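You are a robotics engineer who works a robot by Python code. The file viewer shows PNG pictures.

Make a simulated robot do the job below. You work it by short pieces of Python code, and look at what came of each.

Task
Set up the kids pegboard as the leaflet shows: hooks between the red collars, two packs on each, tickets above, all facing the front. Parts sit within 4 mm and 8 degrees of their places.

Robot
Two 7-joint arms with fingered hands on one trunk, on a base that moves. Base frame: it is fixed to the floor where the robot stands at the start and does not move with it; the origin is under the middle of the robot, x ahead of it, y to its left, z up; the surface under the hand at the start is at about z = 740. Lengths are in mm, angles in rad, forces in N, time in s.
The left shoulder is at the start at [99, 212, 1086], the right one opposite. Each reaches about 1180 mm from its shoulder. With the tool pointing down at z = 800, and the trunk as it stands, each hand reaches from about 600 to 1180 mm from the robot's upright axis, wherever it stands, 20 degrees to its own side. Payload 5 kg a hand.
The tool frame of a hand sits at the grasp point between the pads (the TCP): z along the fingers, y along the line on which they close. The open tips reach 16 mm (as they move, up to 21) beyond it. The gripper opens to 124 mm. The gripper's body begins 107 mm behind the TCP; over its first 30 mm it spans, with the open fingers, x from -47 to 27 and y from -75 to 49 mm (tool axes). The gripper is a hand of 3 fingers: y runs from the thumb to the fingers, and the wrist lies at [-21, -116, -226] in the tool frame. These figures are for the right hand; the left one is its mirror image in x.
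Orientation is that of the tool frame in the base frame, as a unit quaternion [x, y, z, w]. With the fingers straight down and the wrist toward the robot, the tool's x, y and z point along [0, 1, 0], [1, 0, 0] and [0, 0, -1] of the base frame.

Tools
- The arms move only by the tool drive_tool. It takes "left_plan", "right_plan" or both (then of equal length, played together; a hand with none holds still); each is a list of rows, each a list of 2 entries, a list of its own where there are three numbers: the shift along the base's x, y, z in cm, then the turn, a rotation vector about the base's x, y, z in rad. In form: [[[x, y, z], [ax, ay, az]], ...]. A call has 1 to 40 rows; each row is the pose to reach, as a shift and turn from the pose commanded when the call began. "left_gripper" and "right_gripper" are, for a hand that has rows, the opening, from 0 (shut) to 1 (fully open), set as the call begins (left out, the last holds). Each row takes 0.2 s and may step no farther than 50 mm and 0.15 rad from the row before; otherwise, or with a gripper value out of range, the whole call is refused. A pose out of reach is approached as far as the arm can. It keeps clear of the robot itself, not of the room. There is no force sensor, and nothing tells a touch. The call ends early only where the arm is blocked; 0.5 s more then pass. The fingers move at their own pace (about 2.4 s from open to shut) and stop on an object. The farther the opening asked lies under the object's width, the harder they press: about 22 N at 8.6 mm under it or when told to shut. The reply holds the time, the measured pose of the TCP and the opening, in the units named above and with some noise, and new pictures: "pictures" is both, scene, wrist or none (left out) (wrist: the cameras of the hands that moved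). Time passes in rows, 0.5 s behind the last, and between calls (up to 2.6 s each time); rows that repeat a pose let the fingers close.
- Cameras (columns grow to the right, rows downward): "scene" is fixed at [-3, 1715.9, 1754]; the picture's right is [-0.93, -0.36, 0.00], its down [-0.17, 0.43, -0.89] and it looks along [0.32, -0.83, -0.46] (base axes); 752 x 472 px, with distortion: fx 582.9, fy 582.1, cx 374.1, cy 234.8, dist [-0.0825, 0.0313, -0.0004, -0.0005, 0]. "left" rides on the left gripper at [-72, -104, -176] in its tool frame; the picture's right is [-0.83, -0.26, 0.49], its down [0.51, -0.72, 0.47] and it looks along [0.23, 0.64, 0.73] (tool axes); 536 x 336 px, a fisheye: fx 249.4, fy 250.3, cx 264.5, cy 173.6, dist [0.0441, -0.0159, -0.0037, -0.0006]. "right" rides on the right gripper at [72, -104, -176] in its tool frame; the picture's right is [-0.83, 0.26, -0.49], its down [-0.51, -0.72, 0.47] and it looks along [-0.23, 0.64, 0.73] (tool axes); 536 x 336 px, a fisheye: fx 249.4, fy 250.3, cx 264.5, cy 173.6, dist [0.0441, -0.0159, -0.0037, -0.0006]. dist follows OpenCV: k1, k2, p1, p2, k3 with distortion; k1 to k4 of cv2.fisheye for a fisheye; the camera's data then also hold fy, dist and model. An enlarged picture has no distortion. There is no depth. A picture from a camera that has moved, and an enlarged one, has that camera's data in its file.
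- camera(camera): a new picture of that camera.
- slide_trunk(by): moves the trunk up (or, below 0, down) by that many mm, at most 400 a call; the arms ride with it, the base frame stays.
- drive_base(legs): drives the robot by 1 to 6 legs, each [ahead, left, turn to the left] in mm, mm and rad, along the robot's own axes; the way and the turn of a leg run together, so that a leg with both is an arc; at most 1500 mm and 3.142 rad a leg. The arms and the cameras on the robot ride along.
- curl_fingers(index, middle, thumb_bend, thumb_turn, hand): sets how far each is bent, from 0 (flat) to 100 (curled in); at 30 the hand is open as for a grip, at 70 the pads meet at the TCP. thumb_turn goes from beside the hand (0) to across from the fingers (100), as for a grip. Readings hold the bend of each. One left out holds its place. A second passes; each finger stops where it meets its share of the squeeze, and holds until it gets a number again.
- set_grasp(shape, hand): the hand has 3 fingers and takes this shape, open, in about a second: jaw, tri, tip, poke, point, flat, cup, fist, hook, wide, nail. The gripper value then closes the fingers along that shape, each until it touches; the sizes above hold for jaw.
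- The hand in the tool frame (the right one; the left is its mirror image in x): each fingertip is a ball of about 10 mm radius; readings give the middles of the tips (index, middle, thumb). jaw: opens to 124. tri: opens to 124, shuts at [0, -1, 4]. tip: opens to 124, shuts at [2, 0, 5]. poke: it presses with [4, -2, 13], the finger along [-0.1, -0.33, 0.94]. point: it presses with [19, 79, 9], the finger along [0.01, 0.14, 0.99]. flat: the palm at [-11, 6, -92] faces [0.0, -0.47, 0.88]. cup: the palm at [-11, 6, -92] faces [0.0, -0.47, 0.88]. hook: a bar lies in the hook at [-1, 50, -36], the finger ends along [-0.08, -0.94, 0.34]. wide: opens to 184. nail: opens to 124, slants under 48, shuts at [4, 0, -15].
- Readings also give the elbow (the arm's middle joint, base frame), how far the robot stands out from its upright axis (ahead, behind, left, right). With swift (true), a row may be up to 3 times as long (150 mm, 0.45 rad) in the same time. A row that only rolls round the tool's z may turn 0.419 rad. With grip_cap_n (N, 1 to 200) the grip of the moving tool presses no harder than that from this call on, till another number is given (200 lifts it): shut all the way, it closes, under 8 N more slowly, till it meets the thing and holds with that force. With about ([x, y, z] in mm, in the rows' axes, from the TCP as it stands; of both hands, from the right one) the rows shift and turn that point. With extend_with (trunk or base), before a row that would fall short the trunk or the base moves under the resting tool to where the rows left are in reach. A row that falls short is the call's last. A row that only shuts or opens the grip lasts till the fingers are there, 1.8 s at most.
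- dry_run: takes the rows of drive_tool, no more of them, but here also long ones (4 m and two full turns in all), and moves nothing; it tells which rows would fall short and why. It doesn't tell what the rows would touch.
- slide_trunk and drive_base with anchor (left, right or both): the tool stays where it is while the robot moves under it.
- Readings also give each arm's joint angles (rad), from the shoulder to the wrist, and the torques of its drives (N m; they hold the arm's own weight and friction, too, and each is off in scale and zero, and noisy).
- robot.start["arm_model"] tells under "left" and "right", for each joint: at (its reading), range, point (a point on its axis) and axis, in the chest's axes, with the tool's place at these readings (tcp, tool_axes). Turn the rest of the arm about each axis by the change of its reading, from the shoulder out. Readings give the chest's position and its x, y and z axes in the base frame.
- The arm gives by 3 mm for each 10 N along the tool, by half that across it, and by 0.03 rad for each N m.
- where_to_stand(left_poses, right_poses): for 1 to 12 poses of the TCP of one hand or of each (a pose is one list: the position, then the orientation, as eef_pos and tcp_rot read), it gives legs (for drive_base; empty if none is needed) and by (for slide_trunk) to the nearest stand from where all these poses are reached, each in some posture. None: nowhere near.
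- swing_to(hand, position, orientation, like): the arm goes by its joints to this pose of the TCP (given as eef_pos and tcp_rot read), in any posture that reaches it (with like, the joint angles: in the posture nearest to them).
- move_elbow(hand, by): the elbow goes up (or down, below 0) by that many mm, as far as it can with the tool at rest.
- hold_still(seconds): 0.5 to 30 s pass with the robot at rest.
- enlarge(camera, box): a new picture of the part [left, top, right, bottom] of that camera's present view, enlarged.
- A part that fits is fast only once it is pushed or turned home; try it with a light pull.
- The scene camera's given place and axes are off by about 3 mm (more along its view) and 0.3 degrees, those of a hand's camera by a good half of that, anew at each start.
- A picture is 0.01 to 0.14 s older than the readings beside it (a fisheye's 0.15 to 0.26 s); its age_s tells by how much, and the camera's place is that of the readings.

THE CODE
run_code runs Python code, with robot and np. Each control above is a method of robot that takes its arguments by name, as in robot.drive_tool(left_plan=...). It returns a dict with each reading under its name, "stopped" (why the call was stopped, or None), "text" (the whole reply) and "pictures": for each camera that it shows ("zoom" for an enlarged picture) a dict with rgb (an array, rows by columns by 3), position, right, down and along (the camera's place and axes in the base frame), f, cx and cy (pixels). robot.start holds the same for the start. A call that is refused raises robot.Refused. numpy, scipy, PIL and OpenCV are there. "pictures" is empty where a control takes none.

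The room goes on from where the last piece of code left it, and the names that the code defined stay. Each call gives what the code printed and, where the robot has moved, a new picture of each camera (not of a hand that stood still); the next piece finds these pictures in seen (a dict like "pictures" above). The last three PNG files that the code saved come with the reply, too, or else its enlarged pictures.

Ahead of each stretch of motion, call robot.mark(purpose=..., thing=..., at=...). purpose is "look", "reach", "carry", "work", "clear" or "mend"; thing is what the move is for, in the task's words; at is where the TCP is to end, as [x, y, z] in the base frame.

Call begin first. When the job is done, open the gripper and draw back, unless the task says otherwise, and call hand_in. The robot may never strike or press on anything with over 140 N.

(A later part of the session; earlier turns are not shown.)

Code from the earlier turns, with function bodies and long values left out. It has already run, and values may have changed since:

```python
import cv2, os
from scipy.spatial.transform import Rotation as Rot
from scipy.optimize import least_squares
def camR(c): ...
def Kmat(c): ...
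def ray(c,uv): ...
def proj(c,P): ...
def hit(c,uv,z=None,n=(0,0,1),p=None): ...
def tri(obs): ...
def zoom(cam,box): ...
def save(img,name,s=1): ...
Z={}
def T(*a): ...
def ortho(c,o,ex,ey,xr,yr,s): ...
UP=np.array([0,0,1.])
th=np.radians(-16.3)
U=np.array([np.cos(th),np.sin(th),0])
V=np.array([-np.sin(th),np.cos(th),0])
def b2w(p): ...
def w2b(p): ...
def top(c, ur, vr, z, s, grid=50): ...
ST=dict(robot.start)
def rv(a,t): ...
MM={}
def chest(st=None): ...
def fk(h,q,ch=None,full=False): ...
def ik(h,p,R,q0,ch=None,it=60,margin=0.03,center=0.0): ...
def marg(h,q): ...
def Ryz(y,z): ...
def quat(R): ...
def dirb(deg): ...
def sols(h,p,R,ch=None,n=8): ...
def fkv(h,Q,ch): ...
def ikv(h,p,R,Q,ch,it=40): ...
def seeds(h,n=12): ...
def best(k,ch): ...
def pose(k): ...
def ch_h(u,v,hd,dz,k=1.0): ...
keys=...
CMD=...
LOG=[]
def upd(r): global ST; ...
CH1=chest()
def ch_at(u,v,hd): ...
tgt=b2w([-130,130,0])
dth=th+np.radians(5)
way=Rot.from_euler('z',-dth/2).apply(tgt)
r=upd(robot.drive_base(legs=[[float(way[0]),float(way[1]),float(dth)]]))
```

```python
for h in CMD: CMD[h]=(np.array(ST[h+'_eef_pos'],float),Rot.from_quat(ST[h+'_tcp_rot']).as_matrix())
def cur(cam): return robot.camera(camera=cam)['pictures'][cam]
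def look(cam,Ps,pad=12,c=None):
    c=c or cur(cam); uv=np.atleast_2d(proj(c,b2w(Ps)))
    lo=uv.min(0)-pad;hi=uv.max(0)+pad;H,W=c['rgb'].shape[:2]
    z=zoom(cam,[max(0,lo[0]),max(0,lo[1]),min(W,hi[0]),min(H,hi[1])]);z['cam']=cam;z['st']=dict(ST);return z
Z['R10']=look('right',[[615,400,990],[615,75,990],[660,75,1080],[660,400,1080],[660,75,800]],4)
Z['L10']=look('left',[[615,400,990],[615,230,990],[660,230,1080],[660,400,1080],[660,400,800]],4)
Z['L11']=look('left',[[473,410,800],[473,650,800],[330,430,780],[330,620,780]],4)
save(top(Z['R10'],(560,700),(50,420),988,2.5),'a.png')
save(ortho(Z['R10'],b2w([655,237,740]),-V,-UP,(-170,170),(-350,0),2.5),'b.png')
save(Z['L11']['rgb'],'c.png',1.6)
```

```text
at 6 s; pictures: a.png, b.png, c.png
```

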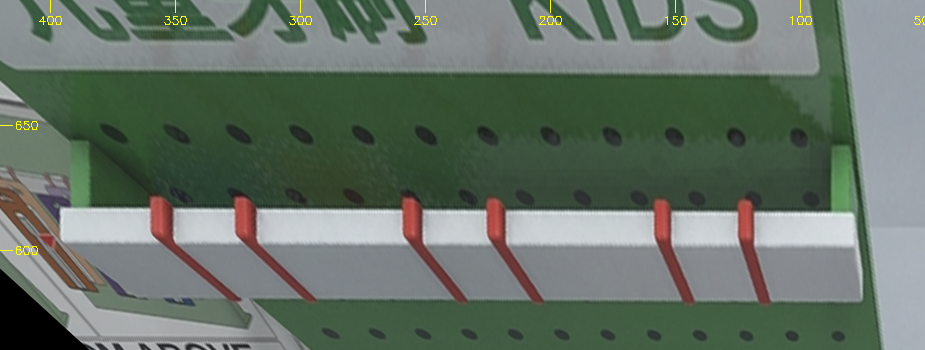

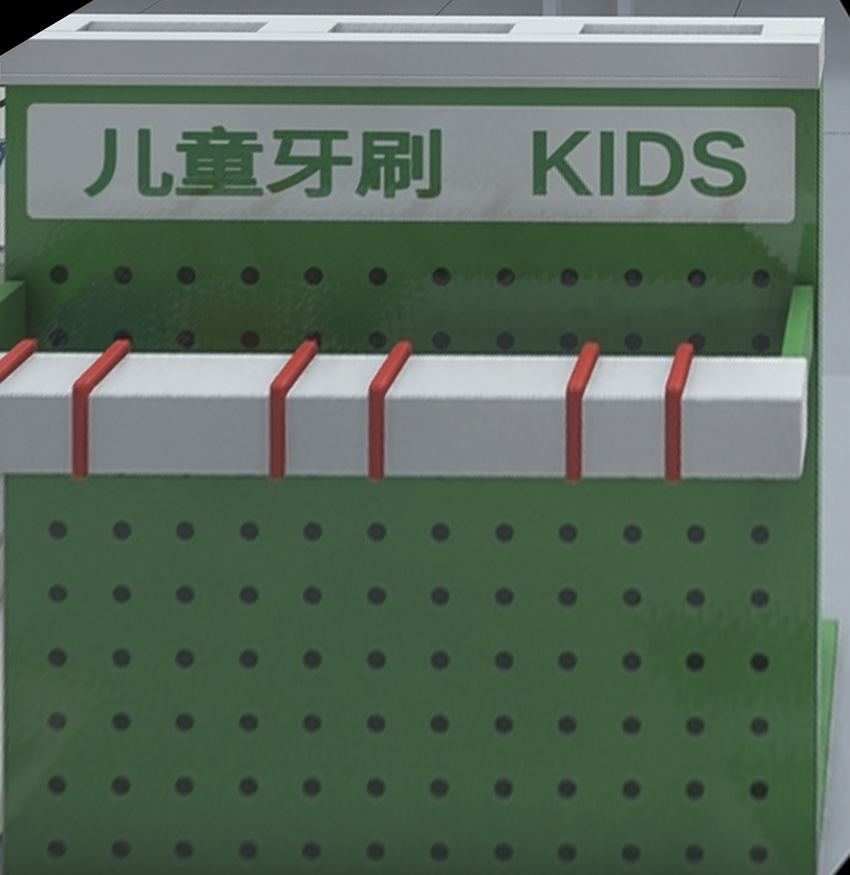

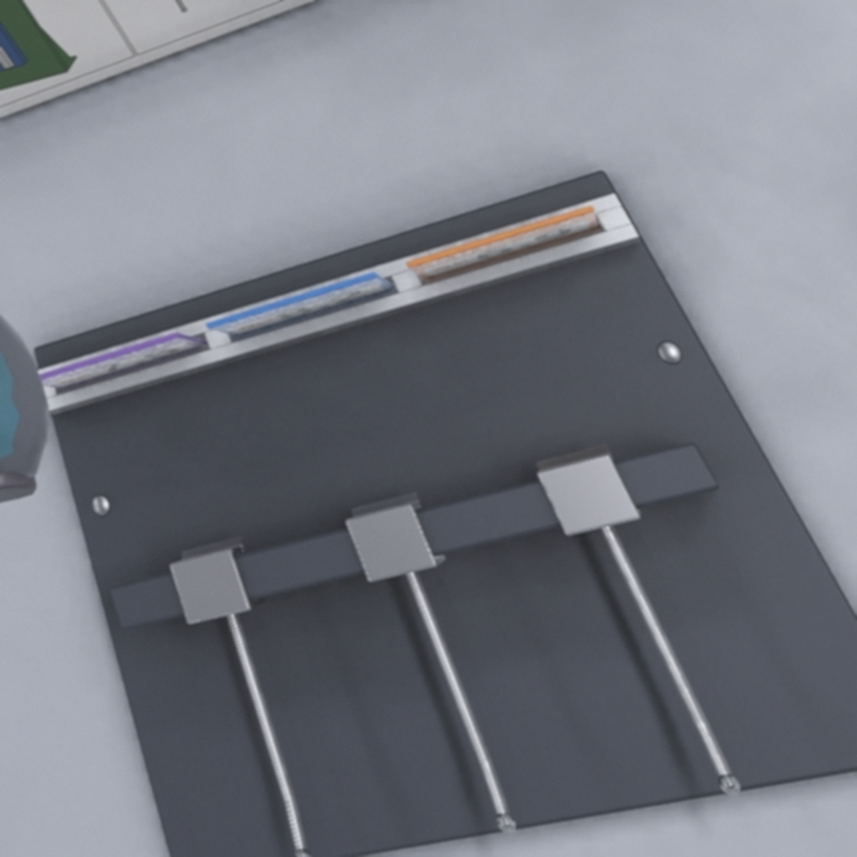

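```python
for k in Z:
    if 'cam' not in Z[k]: Z[k]['cam']={'L':'left','R':'right','S':'scene'}[k[0]]
def shot(c): return 'scene' if c['cam']=='scene' else c['cam']+'%.1f_%.1f_%.1f'%tuple(c['position'])
PAR=dict(uf=655.,v0=383.8,z0=979.6,yaw=0.,pv=25.45,pz=25.45,ur=-41.,zr=990.,vc=237.,cs=16.6,ct=1.5,hw=7.0,us=4.,zs=1079.,sl=36.,sw=8.)
PRI=dict(uf=10,v0=10,z0=10,yaw=0.03,pv=0.3,pz=0.3,ur=10,zr=10,vc=10,cs=2,ct=1,hw=2,us=10,zs=10,sl=3,sw=2)
PAR0=dict(PAR)
CORR={}   # cam or shot -> 6 vector (rot in cam axes, shift in cam axes)
FREE={}
def bp(P,du,v,z):
    # point on the board: du from its face, v along it, turned by the fitted yaw about v=237
    dv=v-237;c,s=np.cos(P['yaw']),np.sin(P['yaw'])
    return np.array([P['uf']+c*du-s*dv,237+s*du+c*dv,z])
def fix(c,corr=None):
    corr=CORR if corr is None else corr
    d=corr.get(c['cam'],np.zeros(6)).copy()
    if c['cam']!='scene': d+=corr.get(shot(c),np.zeros(6))
    R=camR(c);R2=Rot.from_rotvec(d[:3]).as_matrix()@R
    o=dict(c);o['position']=c['position']+R.T@d[3:];o['right'],o['down'],o['along']=R2;return o
OBS=[]
def dots(key,show=False):
    c=fix(Z[key]);out=[];H,W=c['rgb'].shape[:2];vis=c['rgb'].copy()
    for i in range(12):
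        for j in range(9):
            p=b2w(bp(PAR,0,PAR['v0']-i*PAR['pv'],PAR['z0']-j*PAR['pz']))
            if (p-c['position'])@c['along']<20: continue
            cs=proj(c,[p+a*V+b*UP for a in(-11,11) for b in (-11,11)])
            if cs.min()<0 or cs[:,0].max()>W or cs[:,1].max()>H: continue
            im=ortho(c,p,-V,-UP,(-11,11.01),(-11,11.01),3).astype(float)
            g=cv2.GaussianBlur(im[...,1]-(im[...,0]+im[...,2])/2,(0,0),1)
            bg=np.percentile(g,60)
            if bg<12: continue
            m=((g<bg*0.5)).astype(np.uint8)
            n,lab,stt,cen=cv2.connectedComponentsWithStats(m)
            if n!=2: continue
            x,y,w,h,a=stt[1]
            if not(200<a<620 and 0.8<w/h<1.25 and x>0 and y>0 and x+w<m.shape[1] and y+h<m.shape[0] and a/(w*h)>0.66): continue
            if im[m>0].mean()>110: continue
            q=p-V*(cen[1][0]/3-11)-UP*(cen[1][1]/3-11);uv=proj(c,q)
            out.append((key,('dot',i,j),uv,0.35));cv2.circle(vis,tuple(int(round(t)) for t in uv),2,(255,255,0),-1)
    if show: save(vis,key+'_d.png')
    return out
def mp(P,F,t):
    if t[0]=='dot': return bp(P,0,P['v0']-t[1]*P['pv'],P['z0']-t[2]*P['pz'])
    if t[0]=='col': # collar k 0..5, front -1 / back +1, top corner
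        v=P['vc']+100*(1-t[1]//2)+P['cs']*(1-2*(t[1]%2));return bp(P,P['ur']+t[2]*P['hw'],v,P['zr'])
    if t[0]=='slot': # slot k, end +1 left / -1 right
        return bp(P,P['us'],P['vc']+100*(1-t[1])+t[2]*P['sl'],P['zs'])
    if t[0]=='top': return bp(P,P['us']+t[2]*P['sw'],P['vc']+160*t[1],P['zs'])
    return F[t[1]]
def BA(verbose=True):
    global PAR,CORR,FREE
    pk=list(PAR);fk_=sorted({o[1][1] for o in OBS if o[1][0]=='f'})
    for f in fk_:
        if f not in FREE: FREE[f]=w2b(tri([(fix(Z[o[0]]),o[2]) for o in OBS if o[1]==('f',f)])[0])
    ck=['scene','left','right']+sorted({shot(Z[o[0]]) for o in OBS}-{'scene'})
    sig=np.array([[0.004]*3+[2.5,2.5,4] if k=='scene' else [0.0025]*3+[1.5,1.5,2] if k in('left','right') else [0.0012]*3+[0.6]*3 for k in ck])
    x0=np.r_[[PAR[k] for k in pk],np.ravel([CORR.get(k,np.zeros(6)) for k in ck]),np.ravel([FREE[f] for f in fk_])]
    grp={}
    for o in OBS: grp.setdefault(o[0],[]).append(o)
    pre={k:(np.atleast_2d(ray(Z[k],[o[2] for o in g]))@camR(Z[k]).T,camR(Z[k]),np.array([o[3] for o in g])) for k,g in grp.items()}
    def un(x):
        P=dict(zip(pk,x));C=x[len(pk):len(pk)+6*len(ck)].reshape(-1,6);F=dict(zip(fk_,x[len(pk)+6*len(ck):].reshape(-1,3)));return P,C,F
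    def res(x,parts=False):
        P,C,F=un(x);cd=dict(zip(ck,C));out=[];cache={}
        for k,g in grp.items():
            c=Z[k];d=cd[c['cam']]+(cd[shot(c)] if c['cam']!='scene' else 0);dc,R,sg=pre[k]
            dw=dc@(Rot.from_rotvec(d[:3]).as_matrix()@R);pos=c['position']+R.T@d[3:]
            X=b2w([cache[o[1]] if o[1] in cache else cache.setdefault(o[1],mp(P,F,o[1])) for o in g])-pos
            e=X-dw*(X*dw).sum(1)[:,None];out.append(e if parts else (e/sg[:,None]).ravel())
        if parts: return out
        return np.concatenate(out+[(C/sig).ravel(),np.array([(P[k]-PAR0[k])/PRI[k] for k in pk])])
    s=least_squares(res,x0,loss='soft_l1',f_scale=2,x_scale='jac',max_nfev=15)
    P,C,F=un(s.x);PAR=P;CORR.update(dict(zip(ck,C)));FREE.update(F)
    if verbose:
        print({k:round(float(v),4 if k=='yaw' else 2) for k,v in P.items()})
        for k,c in zip(ck,C): print('%-28s'%k,c[:3]*1000,c[3:])
        print({k:(len(e),round(float(np.sqrt((e**2).sum(1).mean())),2)) for k,e in zip(grp,res(s.x,True))})
def add(key,t,uv,s=0.6): OBS.append((key,t,np.array(uv,float),s))
for key,lst in {'L1':[(0,-1,289,349),(0,1,273,314),(1,-1,404,324),(1,1,386,289)],'S1':[(0,-1,332,270),(0,1,313,264),(1,-1,371,251),(1,1,352,244)],
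 'R2':[(0,-1,277,431),(0,1,294,429),(1,-1,303,456),(1,1,320,453)],'R3':[(2,-1,131,243),(2,1,180,233),(3,-1,208,312),(3,1,254,301),(4,-1,357,450),(4,1,398,434),(5,-1,431,519),(5,1,468,500)],
 'L2':[(2,-1,68,398),(2,1,55,381),(3,-1,140,382),(3,1,124,366),(4,-1,303,346),(4,1,282,330),(5,-1,399,326),(5,1,374,309)],'R1':[(4,-1,45,200),(4,1,84,182),(5,-1,121,270),(5,1,158,250)],
 'S11':[(0,-1,215,250),(0,1,175,238),(1,-1,295,209),(1,1,255,197),(2,-1,447,130),(2,1,408,118),(3,-1,520,92),(3,1,482,80),(4,-1,662,19),(4,1,625,8)]}.items():
    for k,s,x,y in lst: add(key,('col',k,s),(x,y),0.7)
for key,t,uv in [('L1',('slot',0,1),(153,107)),('S1',('slot',0,1),(230,102)),('L1',('slot',0,-1),(430,23)),('S1',('slot',0,-1),(322,66)),('L2',('slot',2,-1),(513,106)),('R1',('slot',2,-1),(342,69)),('L2',('slot',2,1),(270,182)),('R3',('slot',2,1),(470,158)),('L2',('slot',1,-1),(189,207)),('R3',('slot',1,-1),(398,91)),
  ('S12',('slot',0,1),(125,296)),('S12',('slot',0,-1),(297,220)),('S12',('slot',1,1),(358,192)),('S12',('slot',1,-1),(518,121)),('S12',('slot',2,1),(574,94)),
  ('L1',('top',1,-1),(79,152)),('S1',('top',1,-1),(215,122)),('L1',('top',1,1),(66,114)),('S1',('top',1,1),(193,114)),('S12',('top',1,-1),(90,330)),('S12',('top',1,1),(46,316)),('R1',('top',-1,-1),(382,139)),('R1',('top',-1,1),(418,116))]: add(key,t,uv,0.7)
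HK={'hA':[((347,403),(443,155),(538,473)),((398,403),(469,138),(608,454)),((409,449),(492,149),(639,517)),((358,449),(466,167),(566,535))],
'hB':[((215,400),(372,207),(346,519)),((259,400),(398,189),(410,503)),((267,443),(422,201),(436,566)),((221,443),(396,219),(368,582))],
'hC':[((96,397),(297,263),(169,565)),((135,397),(325,244),(229,550)),((141,438),(349,256),(250,609)),((100,437),(322,276),(188,624))]}
for n,l in HK.items():
    for i,(a,b,c) in enumerate(l):
        add('L3',('f',n+str(i)),a);add('S2',('f',n+str(i)),b);add('L11',('f',n+str(i)),(np.array(c)+0.5)/1.6-0.5)
add('S2',('f','tipA'),(573,211));add('L11',('f','tipA'),np.array([730,784])/1.6)
add('S2',('f','tipB'),(504,266));add('L11',('f','tipB'),np.array([506,823])/1.6)
add('S2',('f','screw'),(224,342));add('L11',('f','screw'),np.array([100,505])/1.6);add('L3',('f','screw'),(61,341))
base_obs=list(OBS)
for it in range(2):
    OBS=list(base_obs)
    for k in ['R10','L10','L1','R1','R3','S1','S10','S11','S3']: OBS+=dots(k,show=k in('L10','S10','R3') and it==1)
    BA()
for k in FREE: print(k,FREE[k])
```

```text
{'uf': 652.31, 'v0': 377.06, 'z0': 985.08, 'yaw': 0.0042, 'pv': 25.05, 'pz': 25.01, 'ur': -35.9, 'zr': 987.51, 'vc': 238.78, 'cs': 16.69, 'ct': 1.5, 'hw': 6.8, 'us': 7.18, 'zs': 1077.7, 'sl': 36.15, 'sw': 7.94}
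scene                        [ 0.71 -1.27 -0.69] [-0.53  0.14 -3.27]
left                         [-1.35  0.72 -1.83] [-1.01  0.91  1.47]
right                        [-0.44 -1.86  3.32] [ 0.54 -1.27  1.34]
left499.5_314.4_1389.2       [-0.4  -0.58  2.31] [ 0.63 -0.45  0.1 ]
left549.7_261.1_1388.8       [ 0.09  0.76 -4.03] [-0.89  0.63  0.02]
right334.6_-58.1_1273.2      [-1.76  0.48  3.15] [ 1.28 -1.48  0.82]
right458.8_-133.2_1273.3     [ 1.58 -0.94 -1.5 ] [-1.05  0.95 -0.63]
{'L1': (8, 0.33), 'S1': (13, 0.78), 'R2': (4, 0.87), 'R3': (48, 0.34), 'L2': (11, 0.76), 'R1': (32, 0.25), 'S11': (13, 0.2), 'S12': (7, 0.31), 'L3': (13, 0.4), 'S2': (15, 0.43), 'L11': (15, 0.36), 'R10': (70, 0.16), 'S10': (6, 0.13), 'S3': (5, 0.28)}
{'uf': 651.51, 'v0': 377.14, 'z0': 985.41, 'yaw': 0.0051, 'pv': 25.04, 'pz': 24.99, 'ur': -35.85, 'zr': 987.81, 'vc': 239.07, 'cs': 16.68, 'ct': 1.5, 'hw': 6.79, 'us': 7.19, 'zs': 1077.97, 'sl': 36.13, 'sw': 7.93}
scene                        [ 0.64 -2.15 -0.72] [-1.72  0.16 -2.33]
left                         [-0.03  1.22 -0.28] [-1.44  1.08  1.78]
right                        [-1.04 -1.52  3.86] [ 0.43 -1.05  0.89]
left499.5_314.4_1389.2       [1.48 0.69 4.37] [ 0.59 -0.92  0.47]
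left549.7_261.1_1388.8       [-1.49 -0.4  -5.07] [-0.94  1.33 -0.3 ]
right334.6_-58.1_1273.2      [-1.93  0.5   3.18] [ 1.35 -1.31  0.82]
right458.8_-133.2_1273.3     [ 1.49 -0.87 -1.4 ] [-1.15  0.91 -0.69]
{'L1': (30, 0.22), 'S1': (30, 0.54), 'R2': (4, 0.84), 'R3': (46, 0.35), 'L2': (11, 0.75), 'R1': (32, 0.25), 'S11': (39, 0.18), 'S12': (7, 0.33), 'L3': (13, 0.39), 'S2': (15, 0.41), 'L11': (15, 0.29), 'R10': (70, 0.16), 'L10': (43, 0.12), 'S10': (34, 0.09), 'S3': (21, 0.23)}
hA0 [399.05 480.53 792.63]
hA1 [399.21 455.7  792.03]
hA2 [380.8  456.25 791.61]
hA3 [380.58 480.96 791.62]
hB0 [398.91 550.14 792.53]
hB1 [399.04 525.89 792.24]
hB2 [380.37 526.19 791.48]
hB3 [380.02 550.96 792.34]
hC0 [398.18 620.62 792.56]
hC1 [398.28 596.22 792.18]
hC2 [379.89 596.07 791.51]
hC3 [379.57 620.78 791.74]
screw [423.84 656.86 746.76]
tipA [311.88 467.75 781.06]
tipB [311.52 537.98 781.18]
at 6 s; pictures: L10_d.png, R3_d.png, S10_d.png
```

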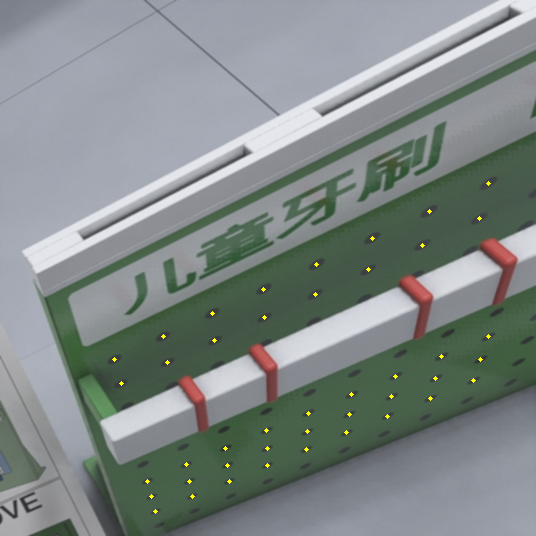

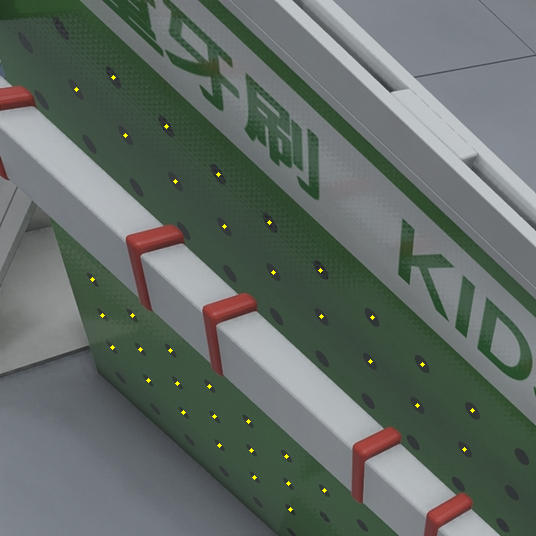

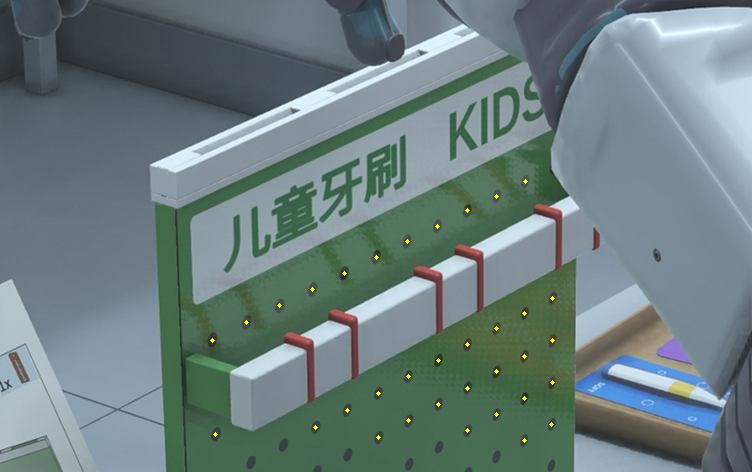

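```python
print(seen['left']['position'],cur('left')['position'],seen['left']['along']*1000,cur('left')['along']*1000)
def onv(key,uv,v): return w2b(hit(fix(Z[key]),uv,n=V,p=b2w([0,v,0])))
def onu(key,uv,u): return w2b(hit(fix(Z[key]),uv,n=U,p=b2w([u,0,0])))
def onz(key,uv,z): return w2b(hit(fix(Z[key]),uv,z))
for n,v,pts in [('A',468.2,[(483,182),(553,211),(573,211)]),('B',538.3,[(411,235),(483,265),(504,266)]),('C',608.3,[(338,291),(410,322),(431,325)])]:
    print(n,[onv('S2',p,v) for p in pts])
print('S5 B', [onv('S5',p,550.5) for p in [(439,133),(509,166),(510,286)]],onv('S5',(551,216),538.3))
print('S5 C', [onv('S5',p,620.6) for p in [(214,299),(286,335),(288,453)]],onv('S5',(330,383),608.3))
print('bar end',onz('S5',(134,381),790),onz('S5',(188,405),790))
print('rail end',[onv('S11',p,399) for p in [(72,303),(110,318),(112,410),(73,394)]])
print('plate',onu('S2',(376,437),306), onz('S2',(376,433),744.5),onz('S2',(129,314),744.5))
c=fix(Z['S5']);save(ortho(c,b2w([0,620.6,0]),-U,-UP,(-410,-360),(-800,-750),14),'a.png')
c=fix(Z['S11']);save(ortho(c,b2w([0,399,0]),-U,-UP,(-640,-590),(-1000,-950),14),'b.png')
```

```text
[ 499.5  314.4 1389.2] [ 499.5  314.4 1389.2] [ 675.2  101.3 -730.7] [ 675.2  101.3 -730.7]
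A [array([378.19, 468.2 , 774.98]), array([326.04, 468.2 , 775.42]), array([311.61, 468.2 , 781.42])]
B [array([379.38, 538.3 , 774.3 ]), array([326.38, 538.3 , 775.63]), array([311.34, 538.3 , 781.44])]
C [array([378.23, 608.3 , 774.68]), array([325.88, 608.3 , 776.37]), array([310.96, 608.3 , 781.02])]
S5 B [array([398.37, 550.5 , 792.35]), array([380.76, 550.5 , 791.84]), array([380.71, 550.5 , 763.13])] [379.8  538.3  773.56]
S5 C [array([398.05, 620.6 , 792.14]), array([380.15, 620.6 , 791.5 ]), array([380.28, 620.6 , 763.72])] [379.64 608.3  773.4 ]
bar end [395.05 648.03 790.  ] [381.98 647.67 790.  ]
rail end [array([620.44, 399.  , 985.33]), array([607.49, 399.  , 984.69]), array([607.75, 399.  , 958.13]), array([621.13, 399.  , 958.88])]
plate [306.   664.84 740.57] [305.08 665.94 744.5 ] [487.71 668.14 744.5 ]
at 6 s; pictures: a.png, b.png
```

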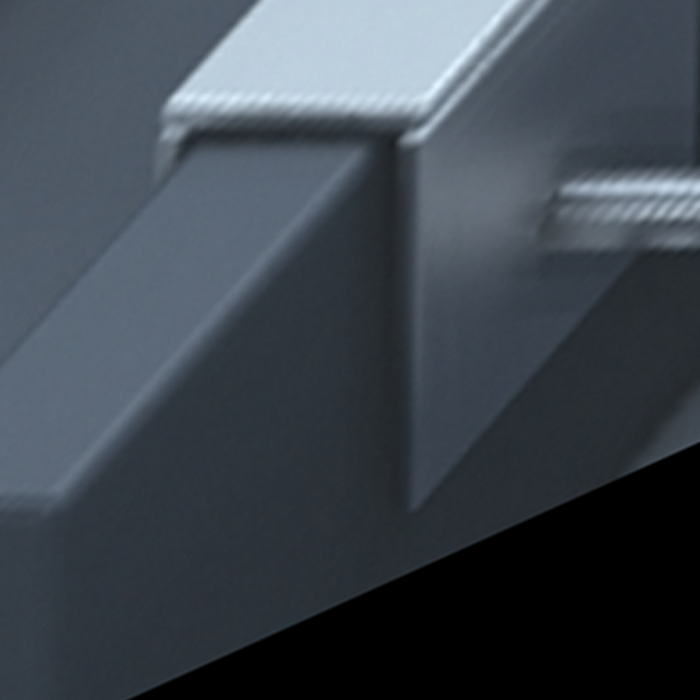

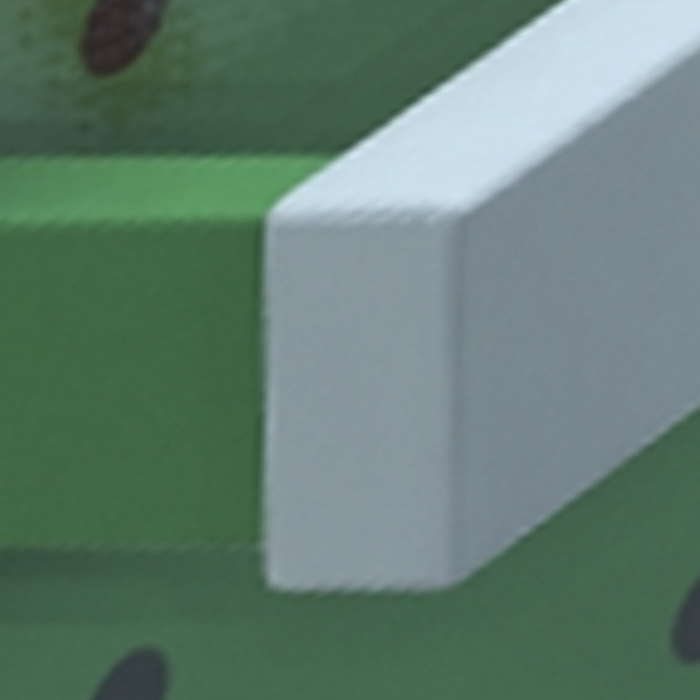

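```python
from scipy.spatial.transform import Slerp
from scipy.ndimage import gaussian_filter1d
def path(h,wps,v=200,w=0.62,blend=25,n=None,start=None):
    # wps: list of (pos in board axes, R or None); rounded corners, eased ends
    p0,R0=start or CMD[h];ps=[p0];Rs=[R0]
    for p,R in wps: ps.append(b2w(p));Rs.append(Rs[-1] if R is None else R)
    ps=np.array(ps);Rr=Rot.from_matrix(np.array(Rs))
    d=np.linalg.norm(np.diff(ps,axis=0),axis=1);a=(Rr[1:]*Rr[:-1].inv()).magnitude()
    T_=np.r_[0,np.cumsum(np.maximum(np.maximum(d/v,a/w),1e-4))]
    N=400;t=np.linspace(0,T_[-1],N)
    P=np.array([np.interp(t,T_,ps[:,i]) for i in range(3)]).T;Q=Slerp(T_,Rr)(np.clip(t,0,T_[-1])).as_quat()
    for i in range(1,N):
        if Q[i]@Q[i-1]<0: Q[i]*=-1
    if len(wps)>1 and blend:
        sg=min(N/6,blend/v/T_[-1]*N)
        def sm(X):
            E=np.r_[2*X[0]-X[:0:-1],X,2*X[-1]-X[-2::-1]];return gaussian_filter1d(E,sg,axis=0)[N-1:2*N-1]
        P=sm(P);Q=sm(Q)
    n=n or max(1,int(np.ceil(T_[-1]/0.2+(1.5 if T_[-1]>0.5 else 0))))
    s=(np.arange(n)+0.5)/n;e=min(0.3,2.0/n);sp=np.minimum(1,np.minimum(s,1-s)/e+0.15);s=np.cumsum(sp)/sp.sum()
    Pn=np.array([np.interp(s*(N-1),np.arange(N),P[:,i]) for i in range(3)]).T
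    Qn=np.array([np.interp(s*(N-1),np.arange(N),Q[:,i]) for i in range(4)]).T
    return [(Pn[i],Rot.from_quat(Qn[i]).as_matrix()) for i in range(n)]
def rows(h,pl):
    p0,R0=CMD[h];out=[];prev=None
    for p,R in pl:
        r=Rot.from_matrix(R@R0.T).as_rotvec()
        out.append([[float(x) for x in (p-p0)/10],[float(x) for x in r]])
    return out
def stat(h):
    p=np.array(ST[h+'_eef_pos']);R=Rot.from_quat(ST[h+'_tcp_rot']).as_matrix()
    print(h,'t',ST['time'],'cmd',w2b(CMD[h][0]),'err',w2b(p-CMD[h][0]),'rot',w2b(Rot.from_matrix(R@CMD[h][1].T).as_rotvec())*1000,'open',ST[h+'_opening'],'q',np.array(ST[h+'_joint angles']),'elb',np.round(w2b(ST[h+'_elbow'])))
def run(plans,grip={},dry=False,**kw):
    n=max(len(p) for p in plans.values());a={}
    for h,pl in plans.items():
        plans[h]=pl=pl+[pl[-1]]*(n-len(pl));a[h+'_plan']=rows(h,pl)
    if dry: r=robot.dry_run(**a);print(n,'rows:',r['text']);return r
    for h,g in grip.items(): a[h+'_gripper']=float(g)
    r=upd(robot.drive_tool(**a,**kw))
    if r['stopped']: print('STOPPED',r['stopped'],r['text'][:600])
    for h in plans:
        CMD[h]=plans[h][-1];stat(h)
    return r
def go(h,wps,grip=None,hold=0,dry=False,cap=None,**kw):
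    pl=path(h,wps,**kw);pl+=[pl[-1]]*hold
    return run({h:pl},{} if grip is None else {h:grip},dry,**({} if cap is None else {'grip_cap_n':cap}))
def here(h): return w2b(CMD[h][0])
def mark(p,t,at): robot.mark(purpose=p,thing=t,at=[float(x) for x in b2w(at)])
def sim(h,pl,every=3):
    q=np.array(ST[h+'_joint angles'])
    for i,(p,R) in enumerate(pl):
        q,e=ik(h,p,R,q,it=15,margin=0.01)
        if i%every==0 or i==len(pl)-1 or e>2:
            pts=fk(h,q,full=True)[2];print(i,np.round(w2b(p)),q,'e%.0f m%.2f'%(e,marg(h,q)),np.round(w2b(pts[3])),np.round(w2b(pts[5])))
RH=Ryz(-dirb(0.3),-UP)[:,:]  # placeholder
RH=Ryz(dirb(-90+0.3),-UP)
RP1=Ryz(dirb(95),-UP)
pl=path('left',[([349,468.2,835],RH)])
pr=path('right',[([690,-212,1000],RP1)],n=len(pl))
sim('left',pl);sim('right',pr)
r=run({'left':pl,'right':pr},dry=True)
print(w2b(r['left fingertips at the last pose, as now bent (base frame)']))
```

```text
0 [ 486.  521. 1201.] [ 1.55  1.18 -0.73  2.11  1.2  -1.57  0.73] e0 m0.40 [  70.  797. 1225.] [ 369.  539. 1426.]
3 [ 456.  510. 1121.] [ 1.36  1.3  -0.74  2.16  1.33 -1.26  0.4 ] e0 m0.35 [   7.  814. 1221.] [ 352.  567. 1346.]
6 [ 425.  498. 1038.] [ 1.21  1.37 -0.79  2.16  1.5  -1.03 -0.05] e0 m0.36 [ -27.  820. 1219.] [ 348.  588. 1263.]
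9 [394. 486. 954.] [ 1.1   1.35 -0.85  2.1   1.68 -0.97 -0.55] e0 m0.41 [ -30.  817. 1200.] [ 354.  597. 1180.]
12 [362. 473. 871.] [ 1.02  1.28 -0.91  2.02  1.77 -1.04 -1.  ] e0 m0.49 [ -16.  807. 1163.] [ 365.  591. 1096.]
14 [349. 468. 835.] [ 1.    1.24 -0.94  1.99  1.78 -1.09 -1.16] e0 m0.53 [  -8.  800. 1144.] [ 370.  584. 1060.]
0 [ 457.  -31. 1094.] [ 1.47  1.1  -0.91  2.41  0.98 -1.59  1.09] e0 m0.11 [ 204. -466. 1190.] [ 344.  -66. 1319.]
3 [ 508.  -71. 1073.] [ 1.41  1.21 -0.9   2.23  1.16 -1.25  0.58] e0 m0.29 [ 162. -493. 1201.] [ 414. -141. 1299.]
6 [ 561. -112. 1052.] [ 1.4   1.2  -0.9   1.98  1.46 -1.12 -0.04] e0 m0.54 [ 164. -491. 1197.] [ 497. -210. 1278.]
9 [ 614. -153. 1031.] [ 1.42  1.1  -0.89  1.67  1.72 -1.23 -0.64] e0 m0.77 [ 199. -467. 1179.] [ 587. -267. 1256.]
12 [ 667. -194. 1009.] [ 1.49  0.95 -0.9   1.31  1.83 -1.49 -1.15] e0 m0.52 [ 257. -419. 1168.] [ 681. -311. 1235.]
14 [ 690. -212. 1000.] [ 1.55  0.87 -0.92  1.12  1.83 -1.61 -1.37] e0 m0.39 [ 287. -391. 1170.] [ 721. -325. 1225.]
15 rows: every row is in reach
left fingertips at the last pose, as now bent (base frame): [[439.0, 283.0, 831.0], [463.0, 276.0, 830.0], [487.0, 418.0, 833.0]]
right fingertips at the last pose, as now bent (base frame): [[608.0, -328.0, 995.0], [632.0, -332.0, 994.0], [588.0, -470.0, 997.0]]
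[[341.93 394.84 831.  ]
 [366.93 394.85 830.  ]
 [350.11 537.88 833.  ]]
at 6 s; pictures: scene
```

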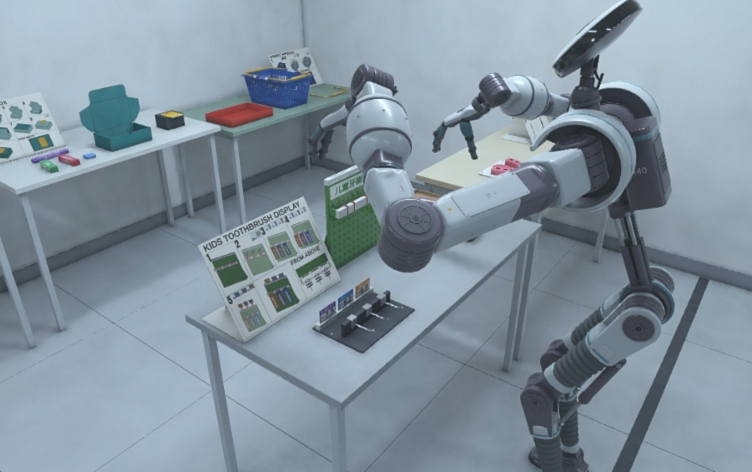

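```python
def sync(h,n=5):
    # the planner's own idea of the commanded pose, from dry runs (nothing moves)
    tips=np.array(ST[h+'_fingertips']);out=[]
    for i in range(n):
        d=(np.array([i,(2*i)%n,(3*i)%n])+0.5)/n-0.5
        r=robot.dry_run(**{h+'_plan':[[[float(x) for x in d/10],[0,0,0]]]})
        out.append(np.array(r[h+' fingertips at the last pose, as now bent (base frame)'])-d)
    return w2b(np.mean(out,0)-(CMD[h][0]+tips@CMD[h][1].T))
for h in CMD: print(h,sync(h))
mark('reach','hook',[349,468.2,777])
r=run({'left':pl,'right':pr},{'left':0.33,'right':0.38})
for h in CMD: print(h,sync(h))
print(ST['left_fingertips'],ST['chest position'],ST['chest axes'])
```

```text
left [[ 0.85 -1.78  0.33]
 [ 1.76 -1.84 -0.06]
 [ 1.19 -1.66  0.03]]
right [[ 0.82 -2.25 -0.99]
 [ 0.95 -1.6  -1.5 ]
 [ 0.69 -1.92 -0.77]]
left t 9.7 cmd [349.  468.2 835. ] err [ 2.44 -2.23  0.6 ] rot [ 5.11 -7.34  0.27] open 40.8 q [ 1.    1.24 -0.95  1.99  1.77 -1.08 -1.16] elb [  -5.  797. 1144.]
right t 9.7 cmd [ 690. -212. 1000.] err [ 0.53 -2.41 -1.6 ] rot [-0.74  3.93 -3.11] open 45.8 q [ 1.54  0.87 -0.91  1.13  1.82 -1.62 -1.36] elb [ 287. -392. 1166.]
left [[ 1.12 -1.98 -0.5 ]
 [ 1.22 -1.71  0.5 ]
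 [ 0.92 -2.19  0.1 ]]
right [[-0.19 -2.31 -1.2 ]
 [ 1.22 -1.67 -0.7 ]
 [ 0.06 -1.   -1.4 ]]
[[-7.7, 30.1, 4.3], [15.3, 30.4, 5.3], [0.6, -31.1, 2.9]] [-47.1, 153.5, 1292.5] [[0.9039, -0.1798, -0.3882], [0.1952, 0.9808, 0.0], [0.3807, -0.0758, 0.9216]]
at 10 s; pictures: scene, right, left
```

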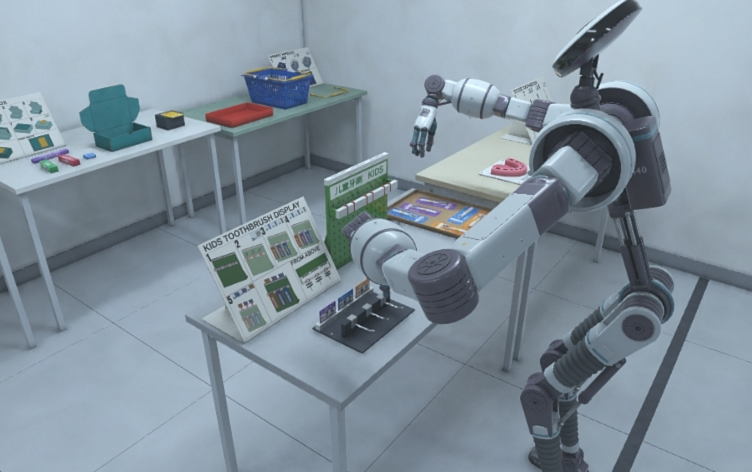

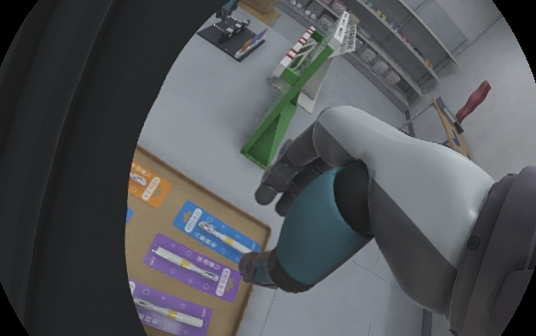

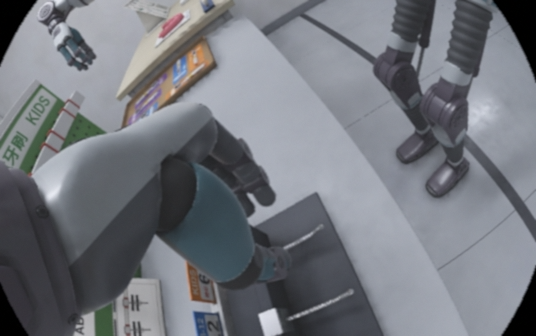

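```python
Z['L20']=look('left',[[400,450,792],[400,560,792],[305,450,780],[305,560,780]],8)
Z['R20']=look('right',[[400,450,792],[305,450,760],[349,468,880]],10)
Z['S20']=look('scene',[[400,450,792],[305,450,760],[349,468,860],[305,620,760]],6)
```

```text
at 10 s; pictures: 077_zoom.png, 079_zoom.png, 081_zoom.png
```

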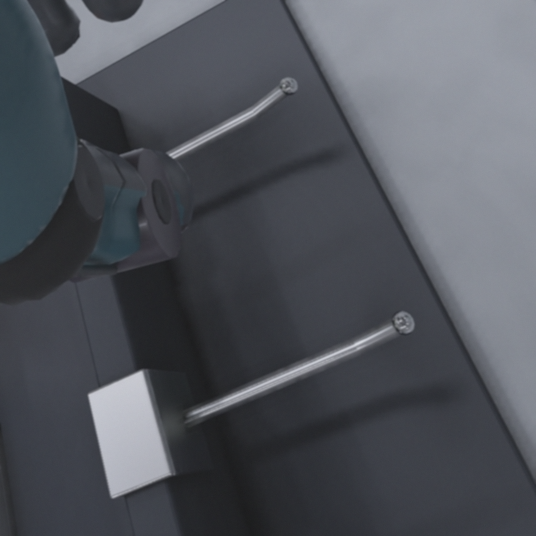

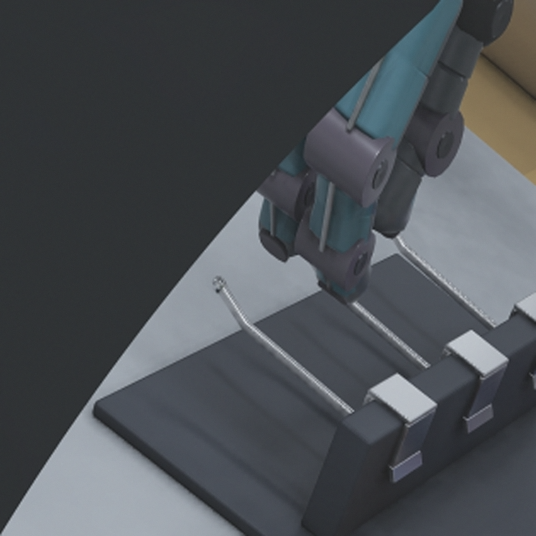

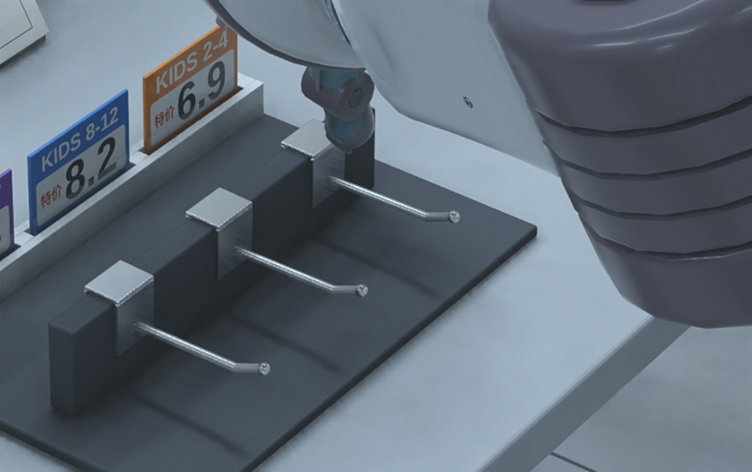

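```python
Z['S21']=look('scene',[[810,-60,743],[810,-370,743],[390,-60,743],[390,-370,743]],2)
Z['R21']=look('right',[[790,-90,743],[790,-350,743],[580,-90,743],[580,-350,743]],2)
Z['R22']=look('right',[[560,400,990],[560,80,990],[660,80,1080],[660,400,1080],[660,80,950]],2)
```

```text
at 10 s; pictures: 083_zoom.png, 085_zoom.png, 087_zoom.png
```

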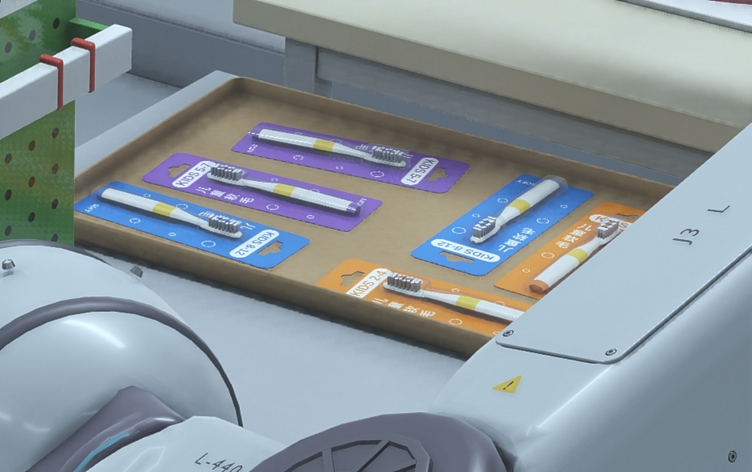

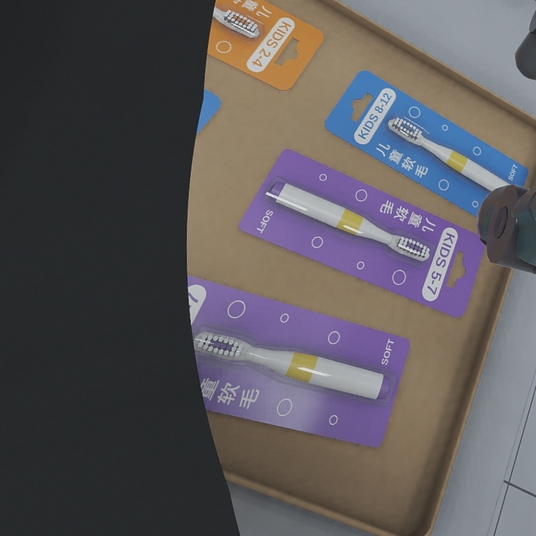

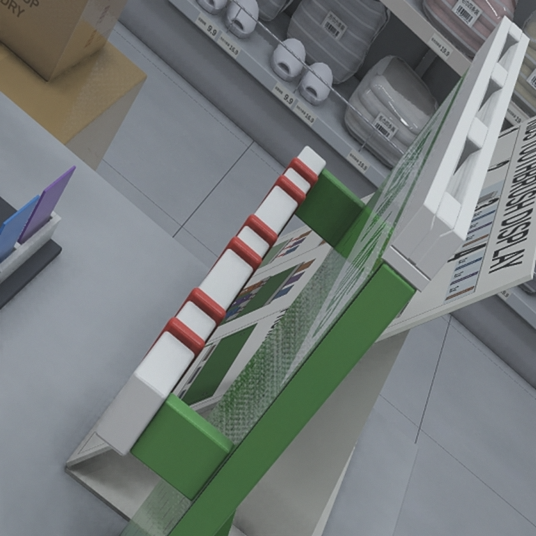

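```python
add('L20',('f','tipA'),(288,86),0.4);add('L20',('f','tipB'),(403,322),0.4)
for i,uv in enumerate([(111,498),(88,394),(144,369),(170,476)]): add('L20',('f','hB%d'%i),uv)
add('R20',('f','tipA'),(218,284),0.4)
for i,uv in enumerate([(436,403),(409,421),(369,391),(397,373)]): add('R20',('f','hA%d'%i),uv)
for i,uv in enumerate([(508,359),(484,374),(447,345),(471,330)]): add('R20',('f','hB%d'%i),uv)
add('S20',('f','tipA'),(454,217),0.4);add('S20',('f','tipB'),(362,291),0.4)
for t,uv in [(('top',-1,-1),(424,205)),(('top',-1,1),(463,238)),(('top',1,-1),(504,16)),(('top',1,1),(529,39)),(('col',5,-1),(170,324)),(('col',5,1),(199,347)),(('col',4,-1),(194,295)),(('col',4,1),(220,316))]: add('R22',t,uv,0.8)
PRI['pv']=PRI['pz']=0.01;PAR0['pv']=PAR0['pz']=25
BA()
for k in FREE: print(k,FREE[k])
print('lip',[onv('R20',p,455.8) for p in [(409,423),(393,466),(392,480)]])
c=fix(Z['R20']);save(ortho(c,b2w([0,455.8,0]),U,-UP,(360,420),(-800,-745),12),'a.png')
save(top(fix(Z['S21']),(380,810),(-380,-60),743,2.2),'b.png')
save(top(fix(Z['R21']),(380,810),(-380,-60),743,2.2),'c.png')
```

```text
{'uf': 654.13, 'v0': 375.96, 'z0': 984.61, 'yaw': 0.006, 'pv': 25.01, 'pz': 24.99, 'ur': -35.79, 'zr': 986.99, 'vc': 238.04, 'cs': 16.67, 'ct': 1.5, 'hw': 6.76, 'us': 7.09, 'zs': 1077.28, 'sl': 36.11, 'sw': 7.81}
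scene                        [ 1.34 -0.86 -0.03] [-0.56 -1.64  0.58]
left                         [ 0.76  1.57 -0.09] [ 0.22 -0.71  3.29]
right                        [-0.19 -1.58  4.07] [ 1.33 -2.18  3.69]
left425.8_467.0_1011.0       [ 0.04 -0.47 -0.07] [ 0.41  0.04 -0.21]
left499.5_314.4_1389.2       [1.75 1.17 4.86] [ 0.43 -1.47  0.86]
left549.7_261.1_1388.8       [-1.51 -0.24 -4.4 ] [-0.98  1.02 -0.27]
right334.6_-58.1_1273.2      [-2.02  0.7   3.77] [ 1.68 -1.65  0.86]
right458.8_-133.2_1273.3     [ 1.11 -0.6  -0.83] [-0.53  1.22 -0.73]
right511.5_-487.2_1175.9     [ 0.5  -0.45 -0.53] [-0.3  -0.17  0.17]
{'L1': (30, 0.2), 'S1': (30, 0.53), 'R2': (4, 0.82), 'R3': (46, 0.35), 'L2': (11, 0.75), 'R1': (32, 0.26), 'S11': (39, 0.2), 'S12': (7, 0.35), 'L3': (13, 0.42), 'S2': (15, 0.42), 'L11': (15, 0.32), 'R10': (70, 0.17), 'L10': (43, 0.14), 'S10': (34, 0.09), 'S3': (21, 0.24), 'L20': (6, 0.3), 'R20': (9, 0.32), 'S20': (2, 0.13), 'R22': (8, 0.61)}
hA0 [401.33 478.99 791.97]
hA1 [401.57 454.26 791.62]
hA2 [383.36 454.71 790.8 ]
hA3 [383.04 479.44 791.  ]
hB0 [401.02 548.7  791.78]
hB1 [401.19 524.48 791.64]
hB2 [382.8  524.61 790.93]
hB3 [382.55 549.26 791.38]
hC0 [400.42 619.04 791.9 ]
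hC1 [400.54 594.65 791.51]
hC2 [382.16 594.46 790.85]
hC3 [381.81 619.17 791.09]
screw [426.   655.32 746.09]
tipA [314.51 465.98 780.17]
tipB [313.89 536.07 780.14]
lip [array([401.26, 455.8 , 790.45]), array([401.85, 455.8 , 773.2 ]), array([403.5 , 455.8 , 768.54])]
at 10 s; pictures: a.png, b.png, c.png
```

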